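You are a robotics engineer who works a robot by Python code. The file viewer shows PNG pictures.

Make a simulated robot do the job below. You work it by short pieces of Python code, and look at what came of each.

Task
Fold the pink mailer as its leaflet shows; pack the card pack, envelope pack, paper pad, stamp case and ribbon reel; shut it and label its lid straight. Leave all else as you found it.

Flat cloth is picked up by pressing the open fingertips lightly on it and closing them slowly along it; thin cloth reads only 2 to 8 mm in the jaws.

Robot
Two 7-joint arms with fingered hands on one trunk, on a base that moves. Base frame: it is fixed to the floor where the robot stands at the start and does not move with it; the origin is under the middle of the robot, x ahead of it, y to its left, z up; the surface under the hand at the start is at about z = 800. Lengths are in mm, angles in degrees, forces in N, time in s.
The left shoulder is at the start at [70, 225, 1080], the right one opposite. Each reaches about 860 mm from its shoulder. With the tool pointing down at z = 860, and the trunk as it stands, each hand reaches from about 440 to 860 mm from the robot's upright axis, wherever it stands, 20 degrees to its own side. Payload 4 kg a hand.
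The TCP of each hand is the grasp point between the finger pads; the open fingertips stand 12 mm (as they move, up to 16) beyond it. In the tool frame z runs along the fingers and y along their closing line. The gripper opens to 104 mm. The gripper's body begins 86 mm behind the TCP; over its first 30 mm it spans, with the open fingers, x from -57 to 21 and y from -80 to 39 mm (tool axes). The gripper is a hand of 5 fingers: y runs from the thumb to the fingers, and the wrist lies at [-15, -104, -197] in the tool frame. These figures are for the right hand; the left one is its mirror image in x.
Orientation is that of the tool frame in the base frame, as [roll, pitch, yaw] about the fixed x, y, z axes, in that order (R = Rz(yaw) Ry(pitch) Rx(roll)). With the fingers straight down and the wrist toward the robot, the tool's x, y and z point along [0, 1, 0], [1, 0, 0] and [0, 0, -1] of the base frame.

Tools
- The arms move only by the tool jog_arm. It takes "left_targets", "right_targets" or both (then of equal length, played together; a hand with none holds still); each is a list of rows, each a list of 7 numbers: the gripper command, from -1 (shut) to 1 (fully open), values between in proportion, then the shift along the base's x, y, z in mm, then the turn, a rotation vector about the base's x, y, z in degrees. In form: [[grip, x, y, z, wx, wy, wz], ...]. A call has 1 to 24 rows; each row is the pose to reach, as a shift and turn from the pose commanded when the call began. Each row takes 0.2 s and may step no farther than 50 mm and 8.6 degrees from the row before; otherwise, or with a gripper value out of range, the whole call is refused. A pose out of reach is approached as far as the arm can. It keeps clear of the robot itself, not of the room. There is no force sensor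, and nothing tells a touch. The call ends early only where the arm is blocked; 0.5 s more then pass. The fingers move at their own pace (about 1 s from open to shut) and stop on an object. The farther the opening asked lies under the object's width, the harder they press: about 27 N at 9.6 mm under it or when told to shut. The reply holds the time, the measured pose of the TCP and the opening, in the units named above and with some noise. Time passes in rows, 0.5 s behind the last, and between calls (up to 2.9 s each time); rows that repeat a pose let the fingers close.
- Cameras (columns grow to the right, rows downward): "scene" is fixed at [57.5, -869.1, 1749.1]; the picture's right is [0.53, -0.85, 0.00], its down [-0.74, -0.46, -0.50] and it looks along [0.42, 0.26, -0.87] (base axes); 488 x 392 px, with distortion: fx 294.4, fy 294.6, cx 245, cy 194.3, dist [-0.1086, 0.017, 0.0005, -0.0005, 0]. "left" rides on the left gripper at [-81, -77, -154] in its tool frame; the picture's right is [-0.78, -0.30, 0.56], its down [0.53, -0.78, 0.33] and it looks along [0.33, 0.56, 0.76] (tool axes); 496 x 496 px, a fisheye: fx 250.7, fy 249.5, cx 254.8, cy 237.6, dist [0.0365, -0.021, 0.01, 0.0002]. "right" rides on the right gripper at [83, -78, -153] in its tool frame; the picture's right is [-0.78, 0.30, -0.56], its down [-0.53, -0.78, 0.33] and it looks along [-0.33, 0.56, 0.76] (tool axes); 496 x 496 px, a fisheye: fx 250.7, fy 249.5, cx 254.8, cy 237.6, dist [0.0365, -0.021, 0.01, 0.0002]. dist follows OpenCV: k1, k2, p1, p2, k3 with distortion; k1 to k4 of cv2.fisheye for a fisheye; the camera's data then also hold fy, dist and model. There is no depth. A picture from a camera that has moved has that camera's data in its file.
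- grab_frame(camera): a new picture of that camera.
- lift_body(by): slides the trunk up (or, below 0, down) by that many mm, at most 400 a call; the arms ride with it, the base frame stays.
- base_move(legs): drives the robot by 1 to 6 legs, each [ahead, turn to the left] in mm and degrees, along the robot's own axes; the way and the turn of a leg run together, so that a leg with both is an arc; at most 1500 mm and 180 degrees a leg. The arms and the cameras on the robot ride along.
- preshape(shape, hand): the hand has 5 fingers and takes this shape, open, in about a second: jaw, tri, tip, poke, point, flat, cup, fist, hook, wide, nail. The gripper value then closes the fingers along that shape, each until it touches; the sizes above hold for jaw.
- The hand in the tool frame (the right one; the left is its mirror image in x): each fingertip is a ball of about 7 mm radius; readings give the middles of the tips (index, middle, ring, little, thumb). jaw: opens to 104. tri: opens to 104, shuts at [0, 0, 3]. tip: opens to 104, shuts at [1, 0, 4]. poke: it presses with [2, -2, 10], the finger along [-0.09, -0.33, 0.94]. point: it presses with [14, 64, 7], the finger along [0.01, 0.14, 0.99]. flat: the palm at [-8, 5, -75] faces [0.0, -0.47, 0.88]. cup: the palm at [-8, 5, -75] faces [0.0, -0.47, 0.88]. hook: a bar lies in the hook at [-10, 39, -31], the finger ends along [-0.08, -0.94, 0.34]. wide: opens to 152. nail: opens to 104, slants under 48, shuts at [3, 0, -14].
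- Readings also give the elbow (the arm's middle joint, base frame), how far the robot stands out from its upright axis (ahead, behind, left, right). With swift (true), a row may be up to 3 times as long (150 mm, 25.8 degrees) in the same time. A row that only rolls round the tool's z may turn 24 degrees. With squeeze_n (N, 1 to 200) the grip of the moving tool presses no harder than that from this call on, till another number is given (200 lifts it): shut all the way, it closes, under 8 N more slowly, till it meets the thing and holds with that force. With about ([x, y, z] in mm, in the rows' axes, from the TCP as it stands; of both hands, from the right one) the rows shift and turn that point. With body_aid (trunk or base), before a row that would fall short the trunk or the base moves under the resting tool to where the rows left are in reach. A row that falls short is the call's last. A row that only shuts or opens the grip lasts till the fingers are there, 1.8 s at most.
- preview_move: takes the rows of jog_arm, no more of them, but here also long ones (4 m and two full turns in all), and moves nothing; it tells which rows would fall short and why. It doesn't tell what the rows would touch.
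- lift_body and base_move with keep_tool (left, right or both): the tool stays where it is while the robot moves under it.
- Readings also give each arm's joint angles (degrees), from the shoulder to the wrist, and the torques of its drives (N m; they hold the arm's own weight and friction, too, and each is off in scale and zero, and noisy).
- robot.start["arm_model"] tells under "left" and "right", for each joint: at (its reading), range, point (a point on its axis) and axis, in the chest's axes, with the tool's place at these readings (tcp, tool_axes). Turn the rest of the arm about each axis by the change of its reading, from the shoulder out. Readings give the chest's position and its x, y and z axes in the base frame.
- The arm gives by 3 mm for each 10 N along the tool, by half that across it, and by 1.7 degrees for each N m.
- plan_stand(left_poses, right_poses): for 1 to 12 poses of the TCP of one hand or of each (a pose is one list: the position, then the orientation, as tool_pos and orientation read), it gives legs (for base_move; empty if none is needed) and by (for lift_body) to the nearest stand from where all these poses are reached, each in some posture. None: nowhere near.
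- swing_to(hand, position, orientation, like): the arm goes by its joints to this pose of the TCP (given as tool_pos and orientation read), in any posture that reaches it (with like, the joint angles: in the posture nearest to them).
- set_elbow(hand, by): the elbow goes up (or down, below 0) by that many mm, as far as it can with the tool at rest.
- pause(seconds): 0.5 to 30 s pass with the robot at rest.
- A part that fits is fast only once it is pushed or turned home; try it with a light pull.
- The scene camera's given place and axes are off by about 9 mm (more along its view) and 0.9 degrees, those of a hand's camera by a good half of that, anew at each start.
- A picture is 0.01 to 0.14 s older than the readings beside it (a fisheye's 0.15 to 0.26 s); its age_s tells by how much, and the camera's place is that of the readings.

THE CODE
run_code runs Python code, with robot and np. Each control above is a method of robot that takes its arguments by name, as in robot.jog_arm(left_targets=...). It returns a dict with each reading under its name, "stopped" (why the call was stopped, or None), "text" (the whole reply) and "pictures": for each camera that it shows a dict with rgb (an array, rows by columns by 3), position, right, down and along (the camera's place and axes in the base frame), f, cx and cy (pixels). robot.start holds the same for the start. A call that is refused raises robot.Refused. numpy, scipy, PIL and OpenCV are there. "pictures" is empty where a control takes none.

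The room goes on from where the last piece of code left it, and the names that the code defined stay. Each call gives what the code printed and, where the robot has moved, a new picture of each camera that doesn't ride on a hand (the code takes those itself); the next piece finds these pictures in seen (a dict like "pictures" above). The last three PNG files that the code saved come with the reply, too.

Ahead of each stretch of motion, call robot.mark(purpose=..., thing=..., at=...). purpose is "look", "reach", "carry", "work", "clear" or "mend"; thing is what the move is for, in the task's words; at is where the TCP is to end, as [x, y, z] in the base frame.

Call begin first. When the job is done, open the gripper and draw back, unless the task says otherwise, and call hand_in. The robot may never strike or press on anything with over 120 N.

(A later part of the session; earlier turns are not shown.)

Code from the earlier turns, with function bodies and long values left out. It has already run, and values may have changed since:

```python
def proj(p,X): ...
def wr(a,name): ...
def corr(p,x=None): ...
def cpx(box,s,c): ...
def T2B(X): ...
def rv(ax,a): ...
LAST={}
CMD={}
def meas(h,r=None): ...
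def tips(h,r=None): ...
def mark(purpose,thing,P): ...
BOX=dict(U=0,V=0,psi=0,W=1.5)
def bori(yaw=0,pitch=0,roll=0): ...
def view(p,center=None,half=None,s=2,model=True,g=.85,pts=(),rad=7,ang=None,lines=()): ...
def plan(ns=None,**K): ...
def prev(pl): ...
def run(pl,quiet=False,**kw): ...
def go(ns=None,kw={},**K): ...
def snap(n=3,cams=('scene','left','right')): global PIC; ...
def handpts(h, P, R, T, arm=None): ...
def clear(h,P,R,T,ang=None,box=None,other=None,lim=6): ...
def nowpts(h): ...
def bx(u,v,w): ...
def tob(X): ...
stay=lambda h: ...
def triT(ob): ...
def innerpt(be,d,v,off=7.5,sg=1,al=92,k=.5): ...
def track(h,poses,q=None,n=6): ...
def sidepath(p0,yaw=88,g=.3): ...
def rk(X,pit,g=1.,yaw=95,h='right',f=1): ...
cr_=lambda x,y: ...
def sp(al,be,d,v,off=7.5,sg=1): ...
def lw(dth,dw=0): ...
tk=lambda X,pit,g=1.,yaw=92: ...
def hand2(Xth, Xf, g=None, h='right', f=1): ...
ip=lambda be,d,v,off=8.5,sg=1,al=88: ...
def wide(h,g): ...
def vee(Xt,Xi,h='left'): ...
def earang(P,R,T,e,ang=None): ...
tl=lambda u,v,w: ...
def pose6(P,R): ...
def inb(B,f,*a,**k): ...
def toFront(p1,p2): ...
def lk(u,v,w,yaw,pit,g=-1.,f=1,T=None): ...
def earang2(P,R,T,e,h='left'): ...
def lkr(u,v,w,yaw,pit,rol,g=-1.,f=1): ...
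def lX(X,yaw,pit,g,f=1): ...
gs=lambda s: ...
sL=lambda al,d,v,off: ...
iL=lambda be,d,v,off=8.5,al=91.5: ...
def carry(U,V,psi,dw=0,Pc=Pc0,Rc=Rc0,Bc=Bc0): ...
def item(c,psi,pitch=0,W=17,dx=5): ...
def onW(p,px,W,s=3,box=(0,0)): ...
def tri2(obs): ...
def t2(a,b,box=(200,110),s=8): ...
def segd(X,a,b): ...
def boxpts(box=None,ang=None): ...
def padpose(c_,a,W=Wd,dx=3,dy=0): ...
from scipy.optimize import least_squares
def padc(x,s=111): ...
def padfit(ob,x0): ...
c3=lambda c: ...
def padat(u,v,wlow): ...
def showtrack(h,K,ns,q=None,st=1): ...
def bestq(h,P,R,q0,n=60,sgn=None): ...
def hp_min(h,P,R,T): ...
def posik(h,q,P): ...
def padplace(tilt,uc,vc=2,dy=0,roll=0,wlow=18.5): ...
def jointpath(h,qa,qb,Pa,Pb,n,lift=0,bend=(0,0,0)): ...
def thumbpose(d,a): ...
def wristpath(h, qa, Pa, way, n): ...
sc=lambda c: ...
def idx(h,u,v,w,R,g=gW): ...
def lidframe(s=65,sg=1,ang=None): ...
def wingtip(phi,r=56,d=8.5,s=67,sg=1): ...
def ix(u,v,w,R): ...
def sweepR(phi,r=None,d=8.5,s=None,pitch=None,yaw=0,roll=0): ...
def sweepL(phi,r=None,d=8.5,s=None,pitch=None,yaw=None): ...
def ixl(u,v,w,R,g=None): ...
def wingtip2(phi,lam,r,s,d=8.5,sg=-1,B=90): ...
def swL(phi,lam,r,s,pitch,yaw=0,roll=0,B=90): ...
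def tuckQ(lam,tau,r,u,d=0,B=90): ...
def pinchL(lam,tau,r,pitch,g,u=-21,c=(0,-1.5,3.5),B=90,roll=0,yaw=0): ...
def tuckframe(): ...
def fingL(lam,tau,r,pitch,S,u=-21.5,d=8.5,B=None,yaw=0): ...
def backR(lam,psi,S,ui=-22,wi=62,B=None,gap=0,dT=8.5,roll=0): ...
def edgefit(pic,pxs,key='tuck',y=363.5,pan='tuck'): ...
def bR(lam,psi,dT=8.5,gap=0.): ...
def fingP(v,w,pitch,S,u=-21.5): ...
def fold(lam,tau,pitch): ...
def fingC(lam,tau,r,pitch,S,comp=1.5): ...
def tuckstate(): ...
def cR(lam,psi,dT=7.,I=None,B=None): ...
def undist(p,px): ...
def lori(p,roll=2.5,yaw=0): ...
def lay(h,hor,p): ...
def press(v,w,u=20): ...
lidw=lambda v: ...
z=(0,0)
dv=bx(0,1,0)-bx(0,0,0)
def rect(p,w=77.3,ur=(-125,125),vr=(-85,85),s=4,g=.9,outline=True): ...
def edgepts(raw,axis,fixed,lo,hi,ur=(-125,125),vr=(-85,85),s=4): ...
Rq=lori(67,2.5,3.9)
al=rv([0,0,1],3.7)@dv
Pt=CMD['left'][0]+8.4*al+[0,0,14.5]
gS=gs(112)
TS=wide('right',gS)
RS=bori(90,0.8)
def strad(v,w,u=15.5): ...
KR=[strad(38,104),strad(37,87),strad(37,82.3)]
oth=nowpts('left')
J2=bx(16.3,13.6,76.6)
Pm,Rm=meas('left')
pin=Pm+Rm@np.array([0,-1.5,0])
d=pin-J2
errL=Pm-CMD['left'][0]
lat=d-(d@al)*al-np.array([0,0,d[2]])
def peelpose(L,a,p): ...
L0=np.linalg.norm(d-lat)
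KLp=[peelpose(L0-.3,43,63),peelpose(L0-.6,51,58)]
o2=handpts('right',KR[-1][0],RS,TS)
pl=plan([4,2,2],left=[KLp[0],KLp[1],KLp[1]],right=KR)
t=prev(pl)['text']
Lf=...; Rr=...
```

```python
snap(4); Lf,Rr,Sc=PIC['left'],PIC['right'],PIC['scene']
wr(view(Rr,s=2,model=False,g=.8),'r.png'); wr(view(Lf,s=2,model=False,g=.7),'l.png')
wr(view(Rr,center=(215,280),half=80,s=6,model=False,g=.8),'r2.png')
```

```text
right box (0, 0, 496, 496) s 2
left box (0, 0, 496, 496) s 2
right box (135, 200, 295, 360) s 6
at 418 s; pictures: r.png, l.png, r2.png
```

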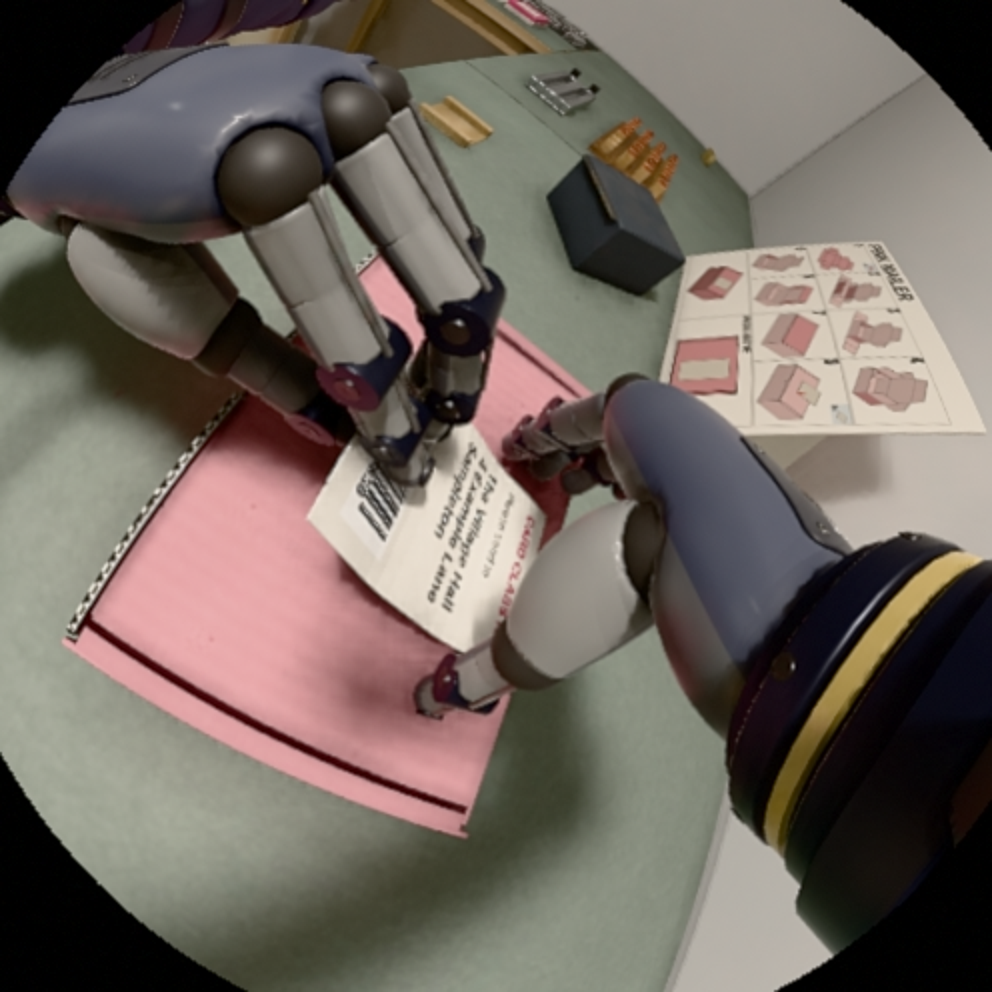

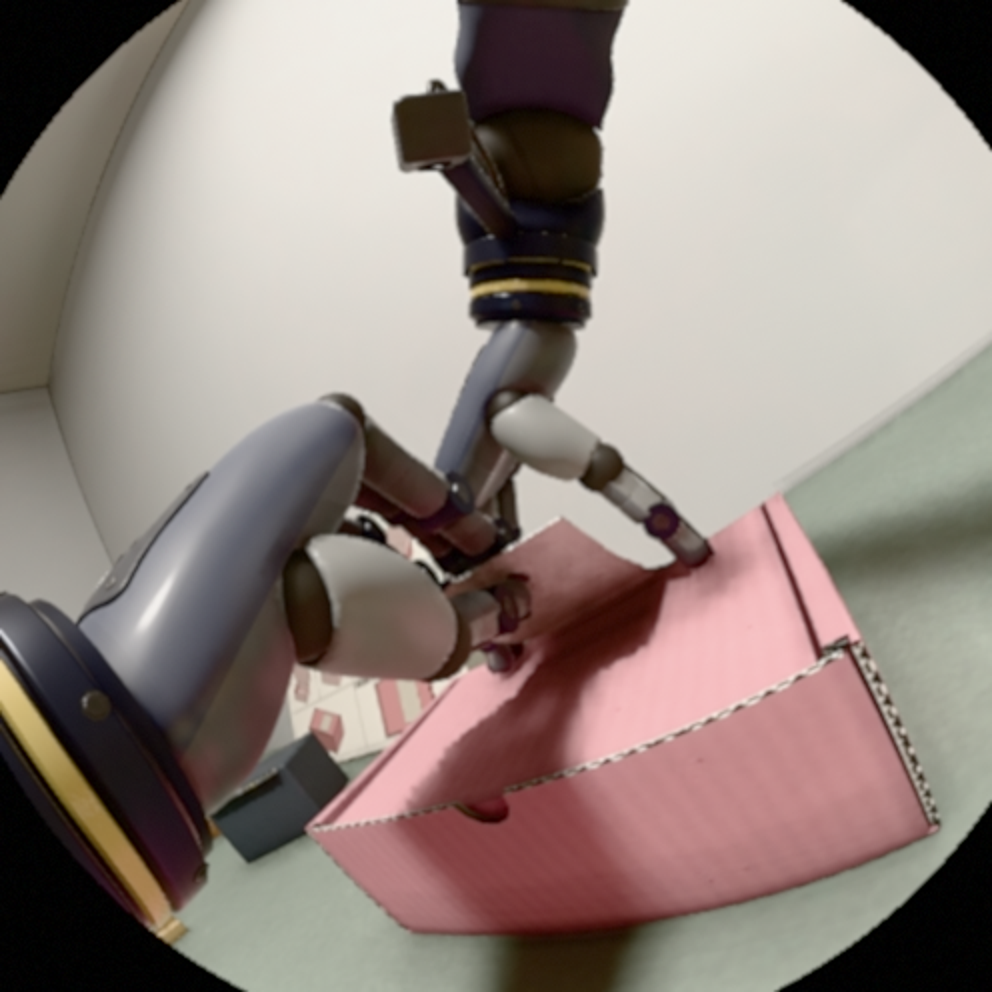

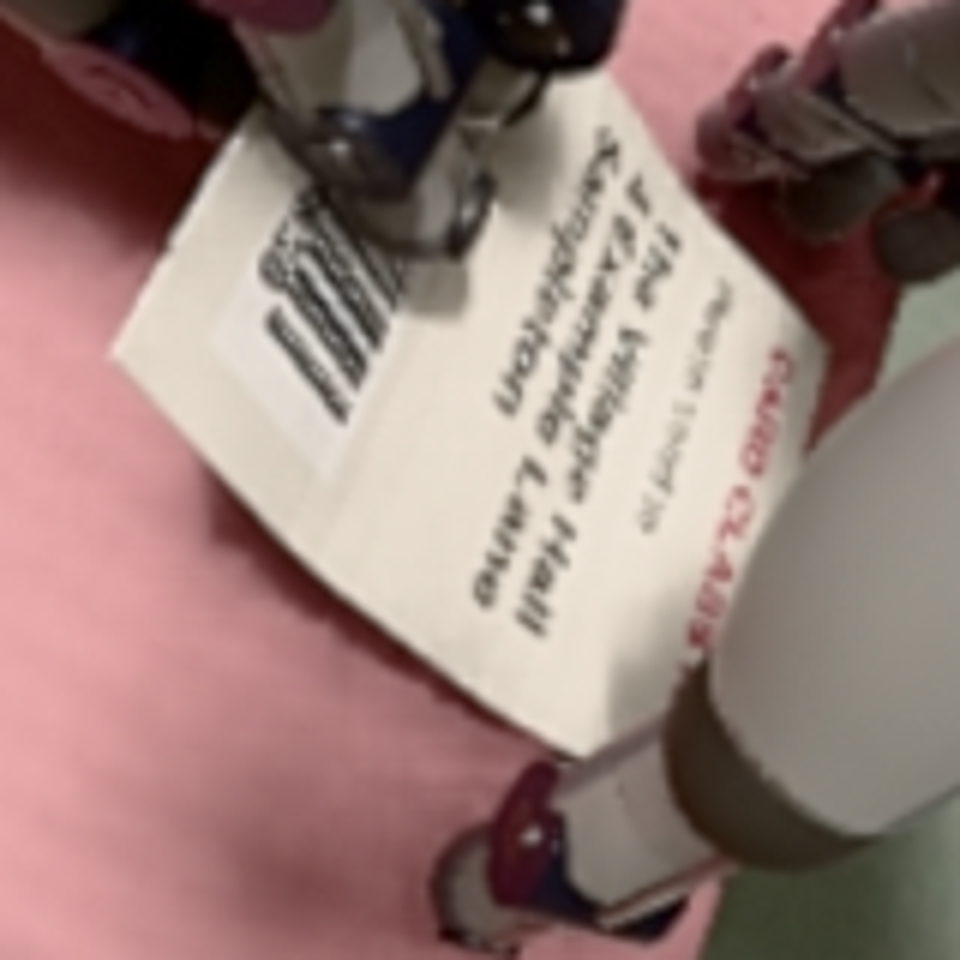

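```python
def boxfit(ob):
    ob=[(corr(p),np.array(X,float),np.array(uv,float)) for p,X,uv in ob]
    def f(x): return np.concatenate([proj(q,T2B(rv([0,0,1],x[2])@X+[x[0],x[1],0]))-uv for q,X,uv in ob])
    so=least_squares(f,[BOX['U'],BOX['V'],BOX['psi']]); return so.x,so.fun.round(1)
obR=[(Rr,(117.3,-75.5,77.3),cpx(z,2,(62,641))),(Rr,(117.3,75.5,77.3),cpx(z,2,(467,838)))]
obL=[(Lf,(-117,-75.5,76.5),cpx(z,2,(305,829))),(Lf,(117,-75.5,76.5),cpx(z,2,(862,641))),(Lf,(117,75.5,77),cpx(z,2,(780,493))),(Lf,(116.5,-75,1),cpx(z,2,(941,828))),(Lf,(-116.5,-75,1),cpx(z,2,(412,932)))]
print('right',boxfit(obR)); print('left',boxfit(obL)); x,_=boxfit(obR+obL); print('both',x,_); print(BOX)
BOX.update(U=x[0],V=x[1],psi=x[2]); du=bx(1,0,0)-bx(0,0,0); dv=bx(0,1,0)-bx(0,0,0)
b5=(135,200)
X,e=triT([(Rr,cpx(b5,6,(110,355))),(Lf,cpx((195,185),5,(430,366)))]); print('nearR',tob(X).round(1),e); nR=X
fl=onW(Rr,[(830,347),(808,450)],77.3,6,b5); print('far edge',tob(fl).round(1))
Pm,Rm=meas('left'); print('TCP',tob(Pm).round(1),'nearR tool',((nR-Pm)@Rm).round(1))
a,raw=rect(Rr); wr(a,'r.png')
```

```text
right (array([450.6, 294.4,   4.1]), array([ 0.7,  0.4, -1. , -0.4]))
left (array([450.6, 293.4,   3.7]), array([ 0.1, -0.4, -0.7, -0.8, -0.1, -1.8,  0.9,  0.5, -2.6, -0.6]))
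both [450.4 294.    3.9] [-0.  -1.2 -2.  -0.6  0.2 -0.4 -0.9 -2.1 -0.6 -1.8  0.7 -0.9 -2.4 -0.6]
{'U': np.float64(450.8408770640773), 'V': np.float64(296.19510066261574), 'psi': np.float64(5.3304986831389956), 'W': 1, 'rx': 0, 'ry': 0}
nearR [ 58.2 -30.3 133. ] [0.1 0.1]
far edge [[-25.5  62.7  77.3]
 [ -7.5  64.8  77.3]]
TCP [ 22.3 -20.5 126.2] nearR tool [-34.6   0.2 -15.4]
at 418 s; pictures: r.png
```

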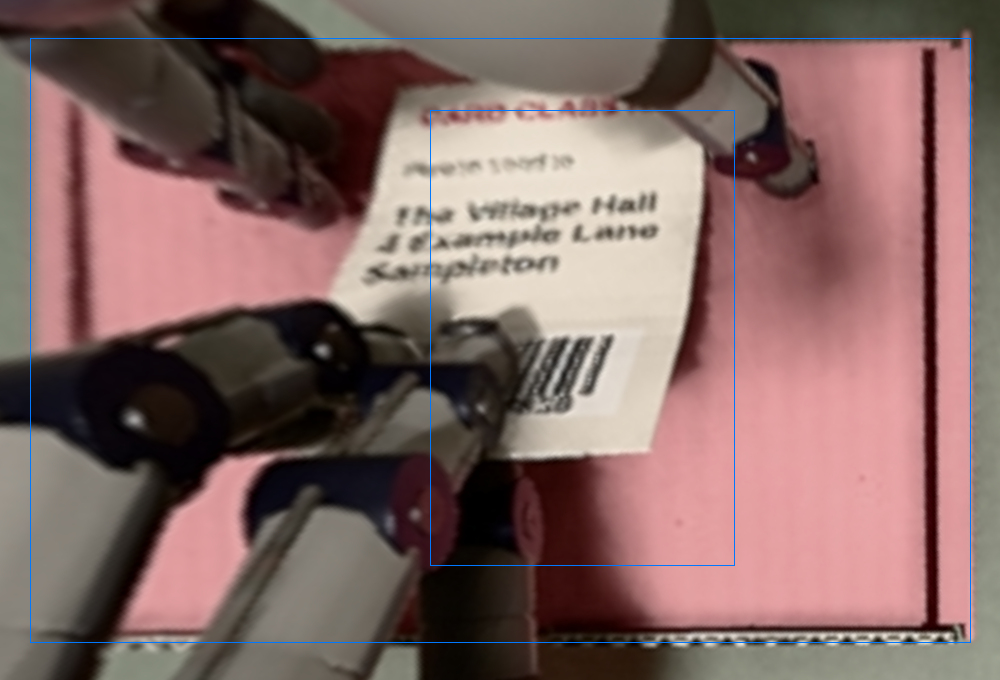

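```python
yw=5.33+3.9-BOX['psi']-4.5
errL=meas('left')[0]-CMD['left'][0]; print(yw,errL.round(1))
def lay2(h,hor,p,u=22.3): return (bx(u,57.2-hor,77.3+h+1.2)-np.array([1.3,-0.8,-1.0]),lori(p,2.5,yw),-1)
K=[lay2(57,83.3,77)]
pl=plan([5],left=K); o2=nowpts('right')
for k in pl['left']: print(tob(k[0]).round(1),clear('left',k[0],k[1],wide('left',-1),other=o2,lim=12))
t=prev(pl)['text']
if 'every row' in t:
    mark('mend','label',K[-1][0]); run(pl)
    snap(4,('left','right')); Lf,Rr=PIC['left'],PIC['right']
    print(tob(meas('left')[0]).round(1))
    wr(view(Rr,center=(215,280),half=80,s=6,model=False,g=.8),'r2.png'); wr(view(Lf,center=(290,300),half=95,s=5,model=False,g=.7),'l.png')
```

```text
0.8058934173779067 [ 1.6 -0.5 -0.3]
[ 20.8 -20.8 128.1] {'hands': (31, 'f2')}
[ 20.9 -22.1 130.5] {'hands': (33, 'f2')}
[ 20.9 -23.4 133. ] {'hands': (33, 'f2')}
[ 21.  -24.5 135.2] {'hands': (33, 'f2')}
[ 21.1 -25.2 136.5] {'hands': (34, 'f2')}
5 rows: every row is in reach
left fingertips at the last pose, as now bent (base frame): [[574.0, -652.0, 939.0], [577.0, -635.0, 939.0], [576.0, -617.0, 937.0], [567.0, -601.0, 942.0], [572.0, -645.0, 928.0]]
left P [472.  269.6 136.8] err [-1.2 -0.7  0.3] [-0.1  0.1 -0.2] gap 0.1 q [ 28.  -1. -92.  77. -85. -93.  99.] tq [7.65, -7.67, 2.55, 7.3, -1.1, 0.01, -0.39] elb [174.  15. 161.]
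right P [463.6 334.8  87.4] err [0.1 2.6 3.5] [ 0.2  0.2 -0.1] gap 95.9 q [ 77.  35. -99.  79. 118. -50. -67.] tq [13.64, 0.51, 4.61, 0.83, 0.16, 0.27, -0.11] elb [771. 145. 384.]
[ 19.8 -25.8 136.8]
right box (135, 200, 295, 360) s 6
left box (195, 205, 385, 395) s 5
at 420 s; pictures: scene, r2.png, l.png
```

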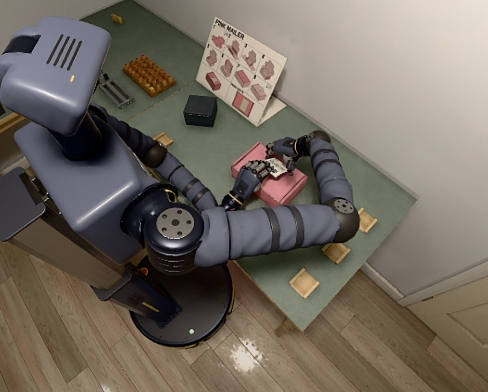

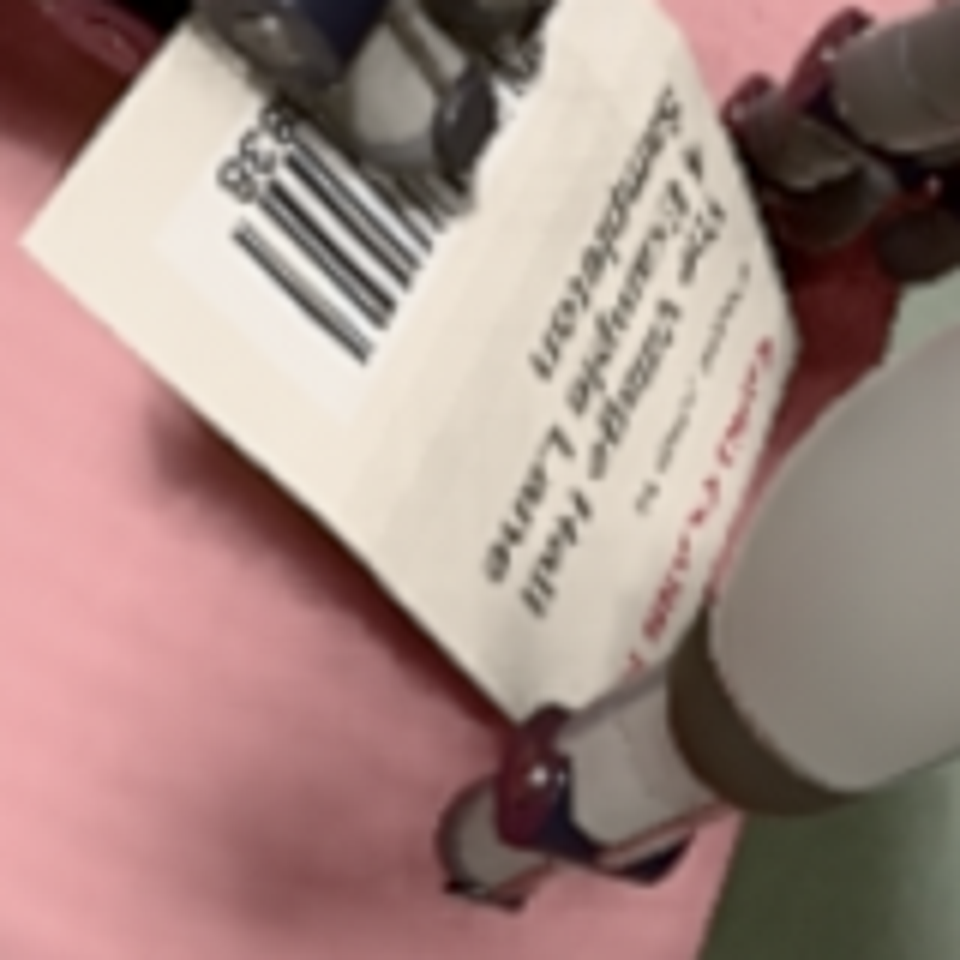

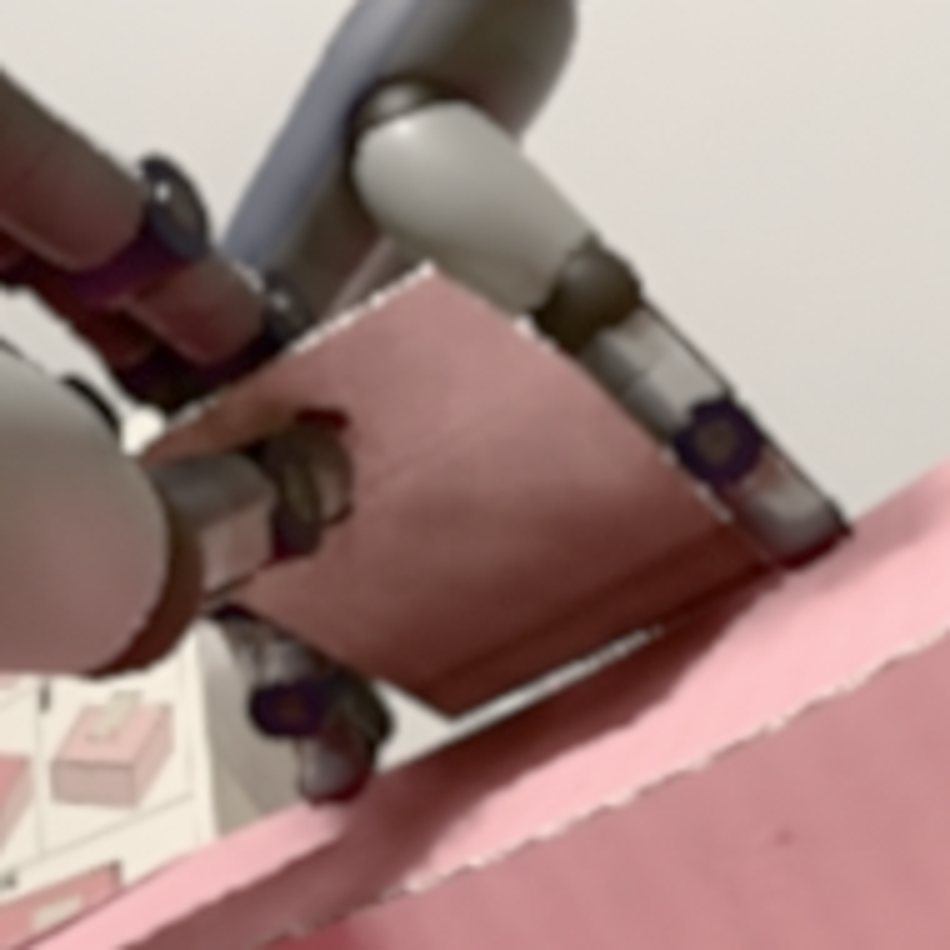

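```python
bl=(195,205)
fL,e1_=triT([(Rr,cpx(b5,6,(800,338))),(Lf,cpx(bl,5,(450,719)))])
nR,e2_=triT([(Rr,cpx(b5,6,(20,241))),(Lf,cpx(bl,5,(432,263)))])
print('farL',tob(fL).round(1),e1_,'nearR',tob(nR).round(1),e2_)
qL,qR=corr(Lf),corr(Rr)
def pline(q,X0,X1,uv):
    A=proj(q,T2B(np.linspace(X0,X1,200))); return np.linalg.norm(A-uv,axis=1).min()
def f(x):
    X=fL+76*(rv([0,0,1],BOX['psi']+x[0])@rv([0,1,0],x[1])@np.array([1.,0,0]))
    return np.r_[proj(qL,T2B(X))-cpx(bl,5,(776,570)),pline(qR,fL,X,cpx(b5,6,(706,592)))]
so=least_squares(f,[0.5,1],diff_step=1e-2); print('far edge yaw, roll',so.x.round(2),so.fun.round(2))
fR=fL+76*(rv([0,0,1],BOX['psi']+so.x[0])@rv([0,1,0],so.x[1])@np.array([1.,0,0])); print('farR',tob(fR).round(1))
wr(view(Rr,s=2,model=False,g=.8,lines=[[fL,fR,nR]]),'r.png'); wr(view(Lf,s=2,model=False,g=.7,lines=[[fL,fR,nR]]),'l.png')
```

```text
farL [-17.5  52.5  82.6] [1. 1.] nearR [ 57.5 -42.2 138.1] [0.8 0.8]
far edge yaw, roll [0.4 3.5] [ 1.7 -1.   0.7]
farR [58.3 53.1 77.9]
right box (0, 0, 496, 496) s 2
left box (0, 0, 496, 496) s 2
at 420 s; pictures: r.png, l.png
```

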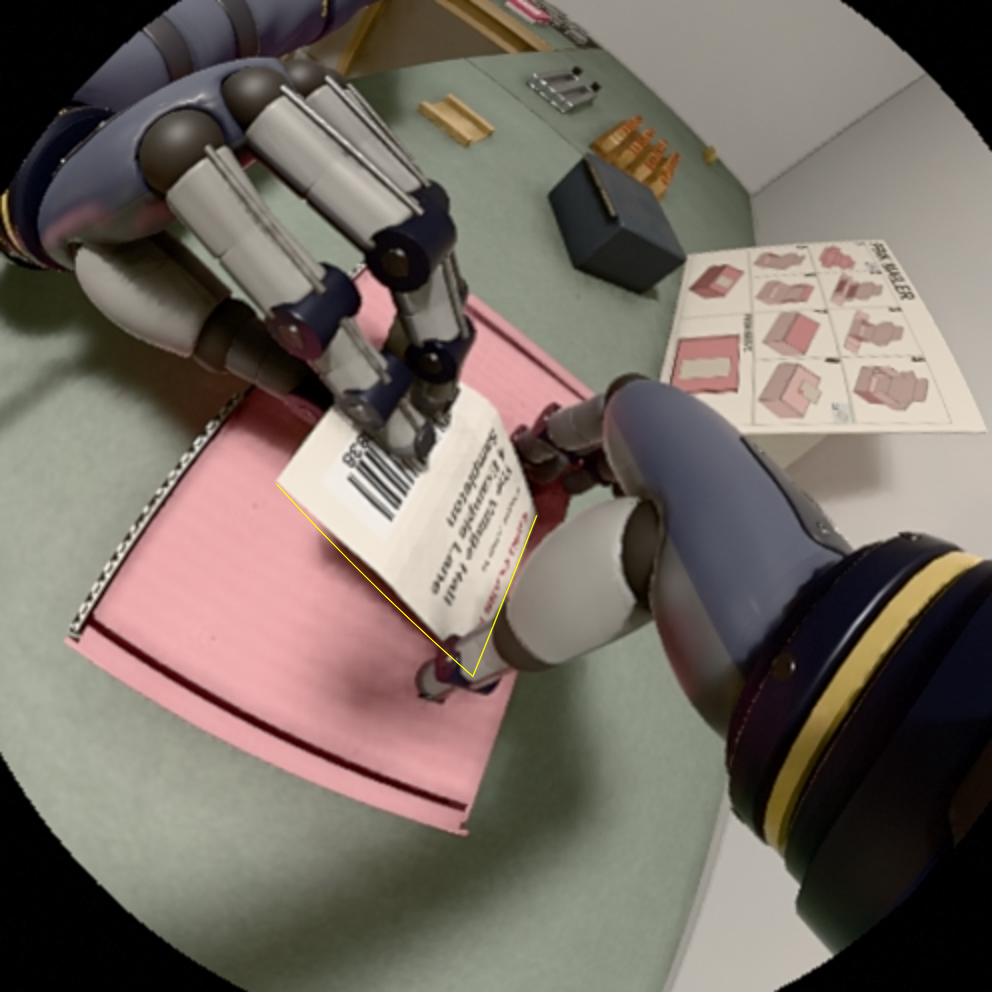

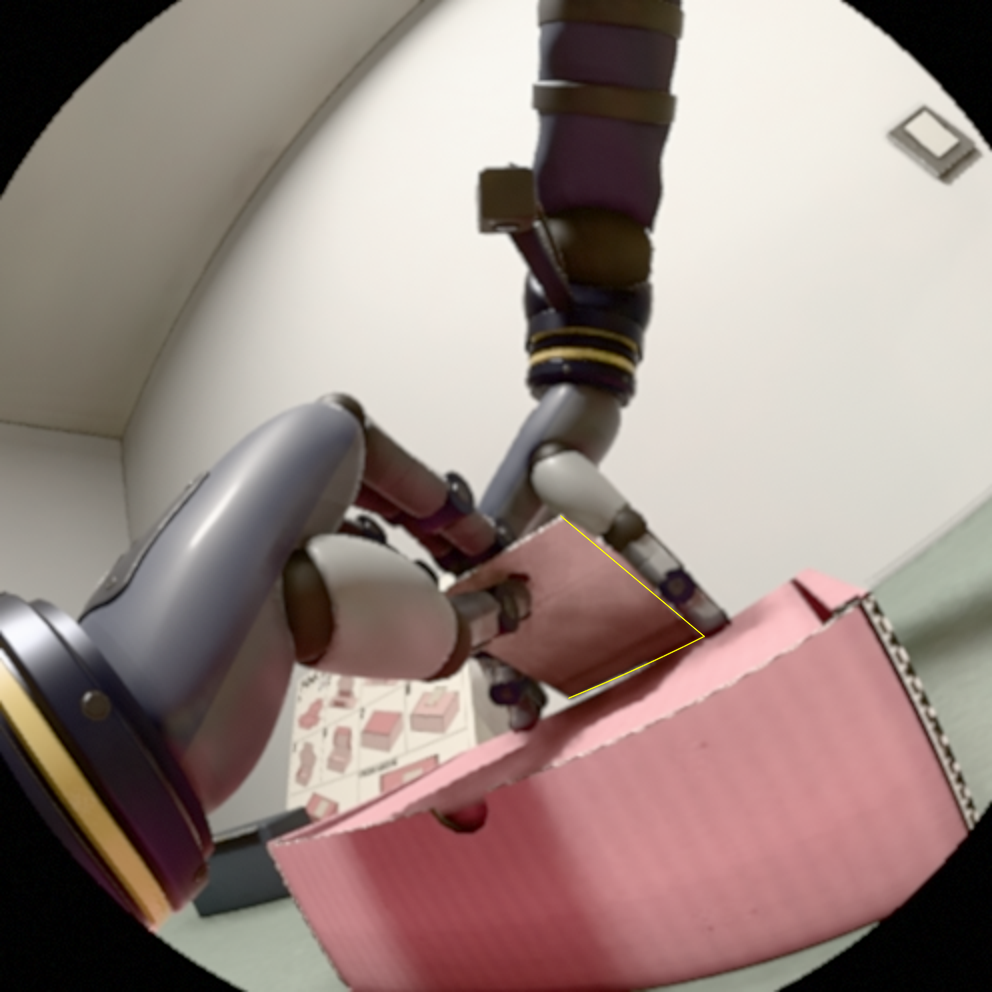

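```python
LW,LS=38.0,37.7
def labpts(x):
    # x: near-edge centre (box), yaw, roll, slopes of three strips -> left/right edge polylines (box frame)
    R=rv([0,0,1],x[3])@rv([0,1,0],x[4]); C=[np.zeros(3)]
    for a_ in x[5:8]: C.append(C[-1]+LS*np.array([0,np.cos(np.radians(a_)),-np.sin(np.radians(a_))]))
    C=np.array(C); return (C+[-LW,0,0])@R.T+x[:3],(C+[LW,0,0])@R.T+x[:3]
def b2t(X): return np.asarray(X,float)@rv([0,0,1],BOX['psi']).T+[BOX['U'],BOX['V'],0]
def segd(A,uv):
    d=A[1:]-A[:-1]; t=np.clip(((uv-A[:-1])*d).sum(1)/(d*d).sum(1),0,1); e=A[:-1]+t[:,None]*d-uv; i=np.linalg.norm(e,axis=1).argmin()
    return (e[i,0]*d[i,1]-e[i,1]*d[i,0])/np.linalg.norm(d[i])
def dens(P,n=12): return np.concatenate([np.linspace(P[i],P[i+1],n,endpoint=False) for i in range(len(P)-1)]+[P[-1:]])
def labfit(obs,x0):
    Q={'L':corr(Lf),'R':corr(Rr)}
    def f(y):
        x=y[:8]; Le,Re=labpts(x); E={'nL':Le[0],'nR':Re[0],'fL':Le[3],'fR':Re[3]}
        Ln={'left':Le,'right':Re,'near':np.array([Le[0],Re[0]]),'far':np.array([Le[3],Re[3]])}; out=[]
        def P(c,X):
            o=y[8:11] if c=='L' else y[11:14]
            return proj(Q[c],T2B(b2t(np.asarray(X,float)@rv([0,0,1],y[14]).T+o)))
        for c,w_,uv in obs:
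            if not isinstance(w_,str): out+=list(.7*(P(c,w_)-uv))
            elif w_ in E: out+=list(P(c,E[w_])-uv)
            else: out.append(segd(P(c,dens(Ln[w_])),uv))
        return np.r_[out,(y[8:11]-y[11:14])*.3,y[10]*.3,y[13]*.3,(x[5:8]-x0[5:8])*.02]
    so=least_squares(f,np.r_[x0,np.zeros(7)]); print('x',so.x.round(2)); print('res',so.fun.round(1)); return so.x
R6=lambda p:cpx(b5,6,p); L5=lambda p:cpx(bl,5,p); Z2=lambda p:cpx(z,2,p)
obs=[('R','nR',R6((20,241))),('L','nR',L5((432,263))),('R','fL',R6((800,338))),('L','fL',L5((450,719))),('L','fR',L5((776,570))),
     ('R','far',R6((706,592))),('R','far',R6((760,450))),('R','near',R6((190,20))),('R','near',R6((100,135))),('L','near',L5((300,343))),('L','near',L5((185,410))),
     ('R','right',R6((200,410))),('R','right',R6((400,598))),('R','right',R6((510,715))),('R','left',R6((735,150))),('R','left',R6((772,255))),('L','left',L5((330,655))),('L','far',L5((600,645))),('L','right',L5((640,425))),
     ('R',(117.3,-75.5,77.3),Z2((64,642))),('R',(117.3,75.5,77.3),Z2((467,836))),('L',(-117,-75.5,76.5),Z2((267,844))),('L',(117,-75.5,76.5),Z2((872,592))),('L',(117,75.5,77),Z2((809,568)))]
y=labfit(obs,np.array([19.5,-42,140,0,2.5,21,34,37.]))
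Le,Re=labpts(y[:8]); print('far centre',((Le[3]+Re[3])/2).round(1),'near centre',y[:3].round(1))
```

```text
x [ 18.9 -40.6 141.1  -1.6   2.8  21.6  39.6  37.2   0.2   2.4  -0.2   0.5  -1.    0.3   0.3]
res [-0.2  0.5 -0.2 -0.6  1.1  0.3 -0.6  0.2  0.  -0.8 -0.7  0.1 -0.2 -0.1  0.1 -0.6  0.4  0.2 -0.1 -0.3  0.2  0.4 -1.3 -0.5  0.4 -0.2 -0.3  0.1 -0.1  0.5 -0.1
 -0.3  0.1 -0.1 -0.1  1.  -0.1 -0.1  0.1  0.   0.1  0. ]
far centre [18.6 53.5 80.4] near centre [ 18.9 -40.6 141.1]
at 420 s; pictures: none, as the robot has not moved
```

```python
Pc=CMD['left'][0]; yw2=yw+1.0
def rel(dv_,dw,p): return (Pc+1.0*du+dv_*dv+[0,0,dw],lori(p,0,yw2),-1)
K=[rel(3.5,-1,77),rel(2.5,-5,76.5),rel(-3.2,-13,74),rel(-7.7,-24,71),rel(-9.6,-33.5,68)]
pl=plan([2,1,2,2,2],left=K); o2=nowpts('right')
print([clear('left',k[0],k[1],wide('left',-1),other=o2,lim=9) for k in K])
t=prev(pl)['text']
if 'every row' in t:
    mark('mend','label',K[-1][0]); run(pl)
    snap(4,('left','right')); Lf,Rr=PIC['left'],PIC['right']
    print(tob(meas('left')[0]).round(1))
    wr(view(Rr,s=2,model=False,g=.8),'r2.png'); wr(view(Lf,center=(290,280),half=95,s=5,model=False,g=.7),'l.png'); wr(rect(Rr)[0],'r.png')
```

```text
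[{'hands': (34, 'f2')}, {'hands': (36, 'f2')}, {'hands': (44, 'f2')}, {'hands': (50, 'f2')}, {'hands': (54, 'f2')}]
9 rows: every row is in reach
left fingertips at the last pose, as now bent (base frame): [[565.0, -651.0, 905.0], [568.0, -634.0, 905.0], [566.0, -616.0, 902.0], [558.0, -600.0, 909.0], [561.0, -644.0, 895.0]]
left P [476.7 260.3 103.8] err [ 1.9 -0.5  0.8] [ 0.2  0.1 -0.2] gap 0.1 q [ 25.  -2. -90.  76. -79. -92. 100.] tq [6.06, -8.03, 1.88, 7.43, -1.39, -0.06, -0.33] elb [184.  -3. 151.]
right P [463.8 333.3  88.5] err [0.3 1.1 4.6] [ 0.2  0.5 -0. ] gap 94.2 q [ 77.  35. -99.  79. 119. -50. -67.] tq [14.26, 1.1, 4.72, 0.24, 0.03, 0.16, -0.11] elb [775. 144. 381.]
[ 23.9 -35.4 103.8]
right box (0, 0, 496, 496) s 2
left box (195, 185, 385, 375) s 5
at 422 s; pictures: scene, r2.png, l.png, r.png
```

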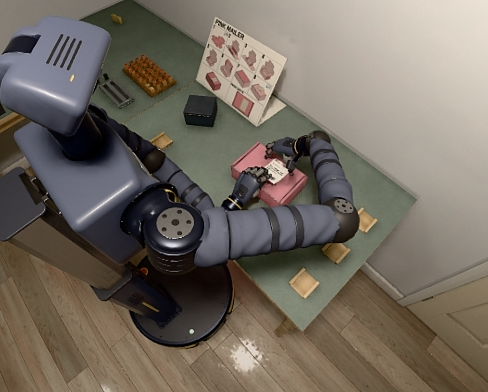

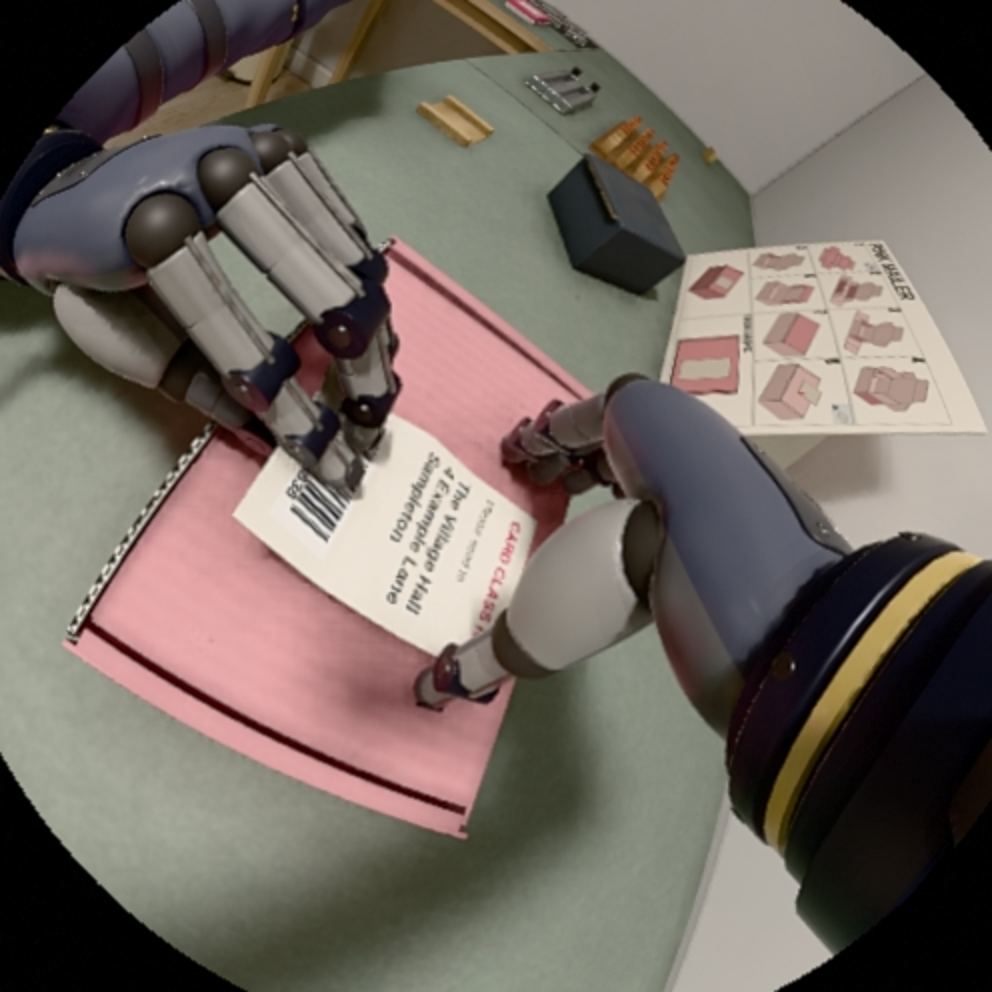

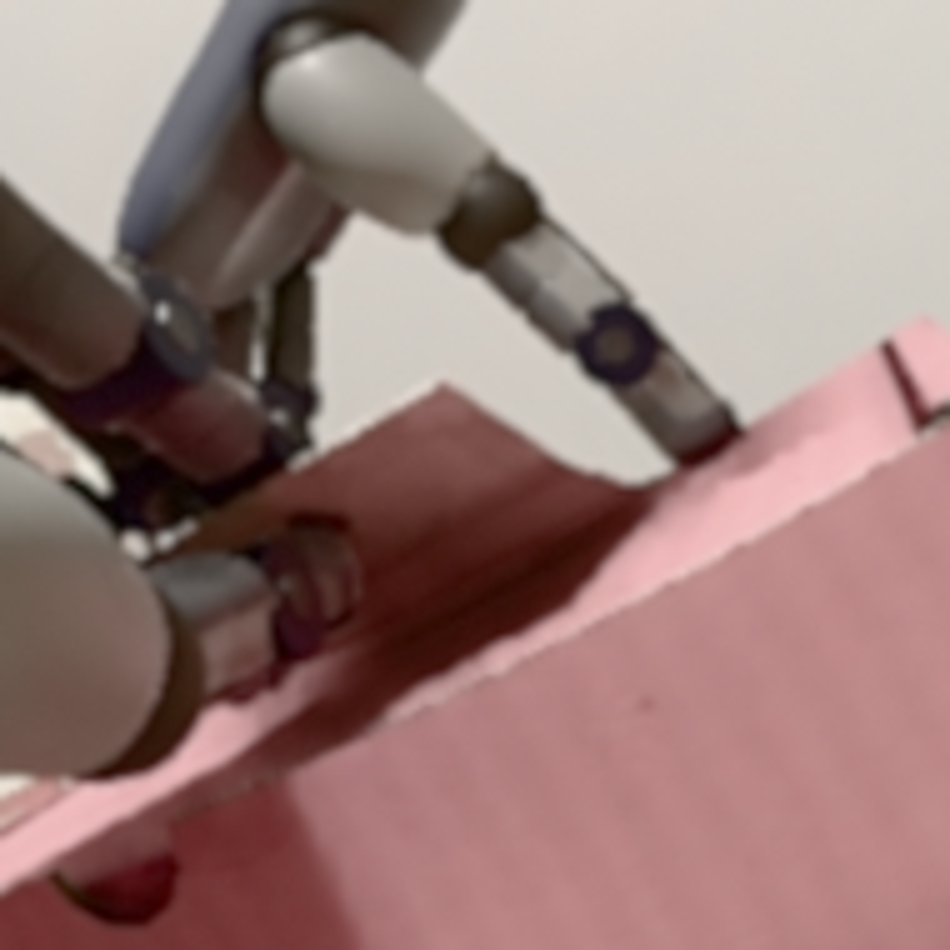

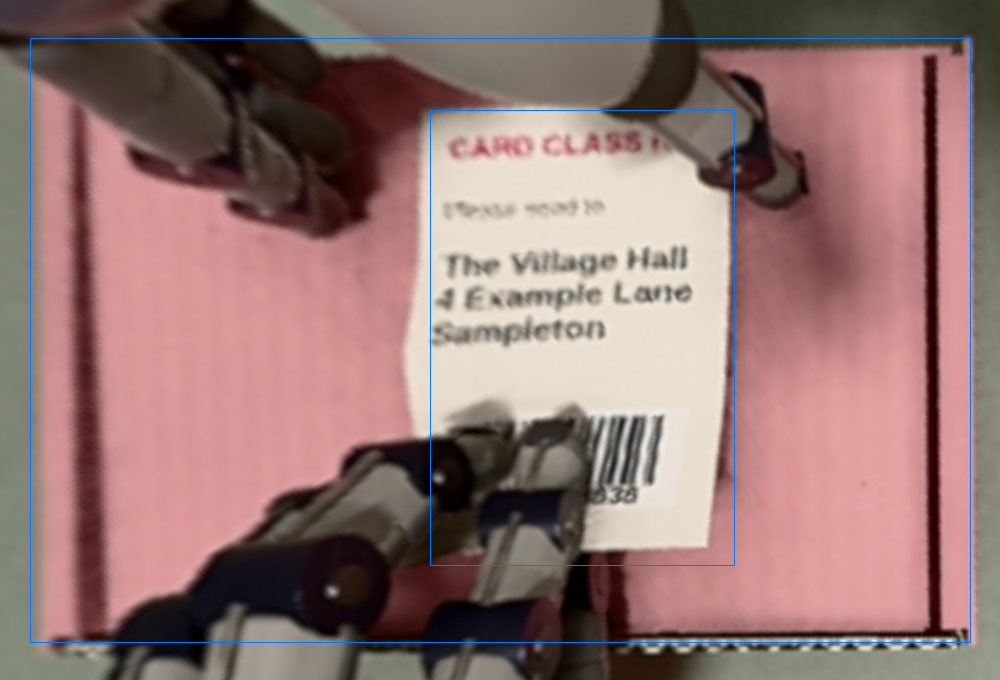

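```python
b5=(110,195)
wr(view(Rr,center=(190,275),half=80,s=6,model=False,g=.8),'r2.png')
wr(view(Rr,center=(135,330),half=110,s=4,model=False,g=.8),'r.png')
wr(view(Lf,s=2,model=False,g=.7),'l.png')
```

```text
right box (110, 195, 270, 355) s 6
right box (25, 220, 245, 440) s 4
left box (0, 0, 496, 496) s 2
at 422 s; pictures: r2.png, r.png, l.png
```

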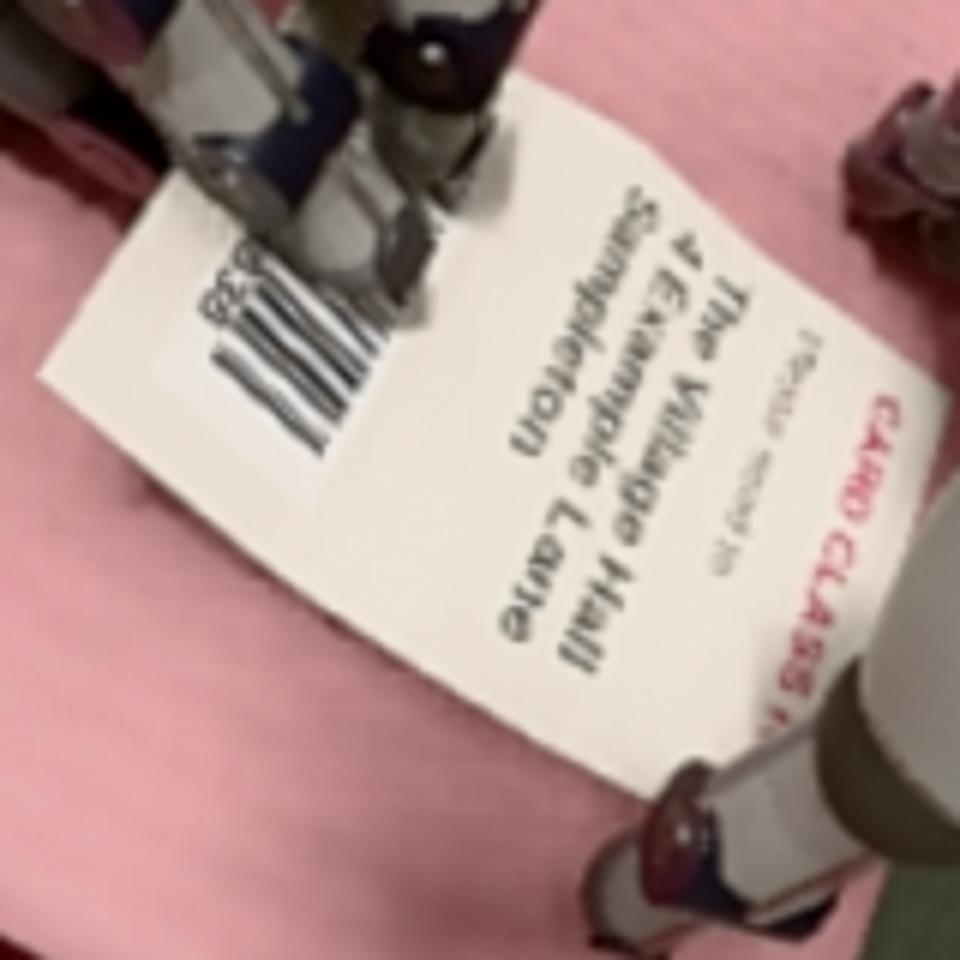

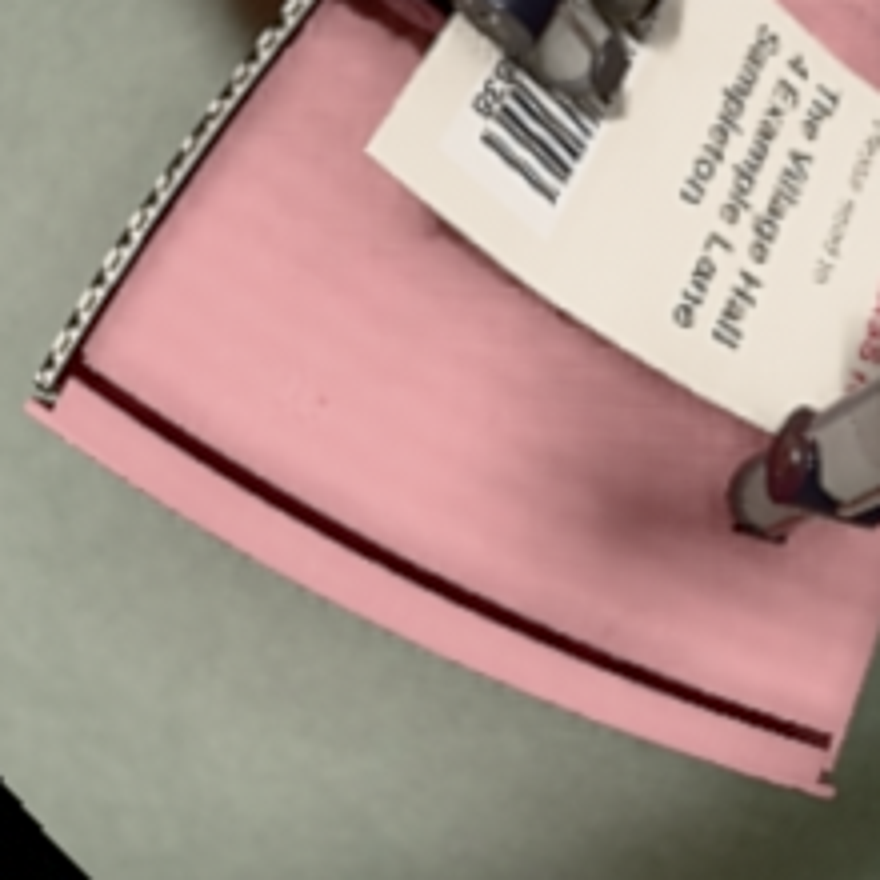

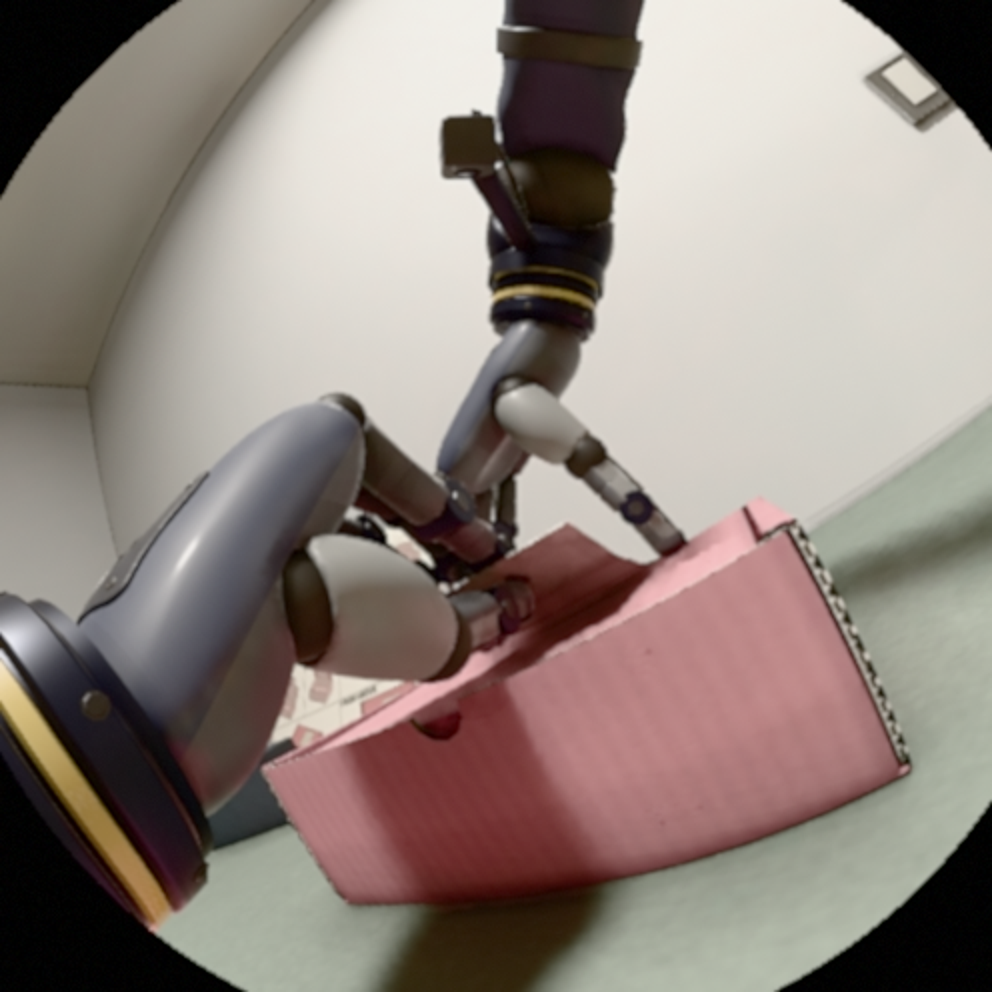

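```python
bl=(195,185); R4=lambda p:cpx((25,220),4,p)
obs=[('R','nR',R6((36,376))),('L','nR',L5((445,382))),('R','fL',R6((950,394))),
     ('R','far',R6((912,545))),('R','near',R6((170,175))),('R','near',R6((100,275))),('L','near',L5((310,457))),('L','near',L5((190,535))),
     ('R','right',R6((140,468))),('R','right',R6((400,662))),('R','right',R6((520,733))),('R','right',R6((640,795))),('R','left',R6((560,92))),('R','left',R6((720,222))),('R','left',R6((860,328))),('R','left',R6((905,360))),
     ('L','right',L5((510,430))),('L','right',L5((600,479))),('L','right',L5((655,485))),
     ('R',(117.3,-75.5,77.3),R4((22,407))),('R',(117.3,75.5,77.3),R4((835,799))),('R',(-117.3,-75.5,77.3),Z2((392,236))),
     ('L',(-117,-75.5,76.5),Z2((260,766))),('L',(117,-75.5,76.5),Z2((798,520))),('L',(117,75.5,77),Z2((760,497)))]
y=labfit(obs,np.array([21,-49,110,1,0,30,16,5.]))
Le,Re=labpts(y[:8]); print('far centre',((Le[3]+Re[3])/2).round(1),'near centre',y[:3].round(1)); print(Le.round(1))
```

```text
x [ 21.2 -48.7 107.6   1.1  -0.2  31.6  12.3   0.2  -0.3   0.6  -1.7   1.1  -1.4   0.4   0.4]
res [ 0.1 -0.1 -0.  -0.5  0.5 -0.4 -1.4  0.2  0.4 -1.  -0.   0.  -0.2 -0.6 -0.7  1.3 -0.5 -0.1  0.1  0.2 -0.6  1.5  0.5  0.3 -0.8 -0.2  1.1 -0.5  0.   1.5 -0.1
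 -0.8 -0.  -0.2 -0.4  0.6 -0.6 -0.5  0.1  0.  -0.1 -0.1]
far centre [19.3 57.9 79.7] near centre [ 21.2 -48.7 107.6]
[[-16.8 -49.4 107.5]
 [-17.3 -17.3  87.8]
 [-18.   19.5  79.8]
 [-18.7  57.2  79.6]]
at 422 s; pictures: none, as the robot has not moved
```

```python
gP=gs(48); TP=wide('right',gP); RP=bori(88,1.3)
def press(v,w,u=20):
    X=TP[[0,1,4]]@RP.T; c=(X[:2].mean(0)+X[2])/2
    return bx(u,v,w)-c-np.array([-0.3,1.2,1.2]),RP,gP
Pr=CMD['right'][0]
KA=[(Pr+[0,0,17],RS,gS),press(39,100),press(39,88),press(39,82.3)]
print(tob(KA[-1][0]+TP@RP.T)[[0,1,2,4]].round(1).tolist()); oth=nowpts('left')
print([clear('right',k[0],k[1],wide('right',k[2]),other=oth,lim=0) for k in KA])
pl=plan([2,4,2,2],right=KA); t=prev(pl)['text']
if 'every row' in t:
    mark('work','press the label onto the lid',KA[-1][0]); run(pl,squeeze_n=200,quiet=True)
    PL0,RL0,_=stay('left')
    mark('clear','label',PL0+[0,0,4])
    go([3,1],left=[(PL0+[0,0,4],RL0,gs(33)),(PL0+[0,0,4],RL0,gs(34))])
    snap(3,('left','right')); Lf,Rr=PIC['left'],PIC['right']
    print(tob(tips('right'))[[0,1,4]].round(1).tolist(),tob(tips('left'))[[0,1,4]].round(1).tolist())
    wr(view(Lf,center=(290,280),half=95,s=5,model=False,g=.7),'l.png'); wr(rect(Rr)[0],'r.png')
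```

```text
[[-4.0, 31.4, 81.2], [-3.4, 48.4, 80.9], [-3.8, 64.7, 84.9], [44.2, 35.7, 81.1]]
[{'hands': (60, 'f0')}, {'hands': (50, 'f0')}, {'hands': (51, 'f0')}, {'lid:th': -2.3, 'lid:f0': -2.2, 'lid:f1': -2.6, 'hands': (51, 'f0')}]
10 rows: every row is in reach
right fingertips at the last pose, as now bent (base frame): [[640.0, -600.0, 883.0], [657.0, -605.0, 883.0], [674.0, -606.0, 886.0], [688.0, -611.0, 905.0], [621.0, -708.0, 881.0]]
left P [475.5 261.  106.2] err [ 0.7  0.3 -0.8] [ 0.4  0.  -0.1] gap 25.1 q [ 25.  -2. -90.  77. -79. -92.  99.] tq [5.02, -7.1, 1.36, 7.55, -1.21, -0.28, -0.45] elb [183.   2. 151.]
right P [465.1 333.3  89. ] err [-2.6  1.5  4.6] [ 0.2 -0.4  0.2] gap 34.8 q [  78.   36. -100.   81.  118.  -48.  -62.] tq [13.57, 2.43, 3.29, -0.15, -0.59, -0.06, -0.21] elb [777. 143. 385.]
[[-5.8, 32.7, 85.0], [-7.1, 50.0, 85.9], [43.4, 37.0, 85.9]] [[29.1, -23.6, 120.8], [12.1, -24.1, 120.6], [23.6, -41.1, 84.5]]
left box (195, 185, 385, 375) s 5
at 426 s; pictures: scene, l.png, r.png
```

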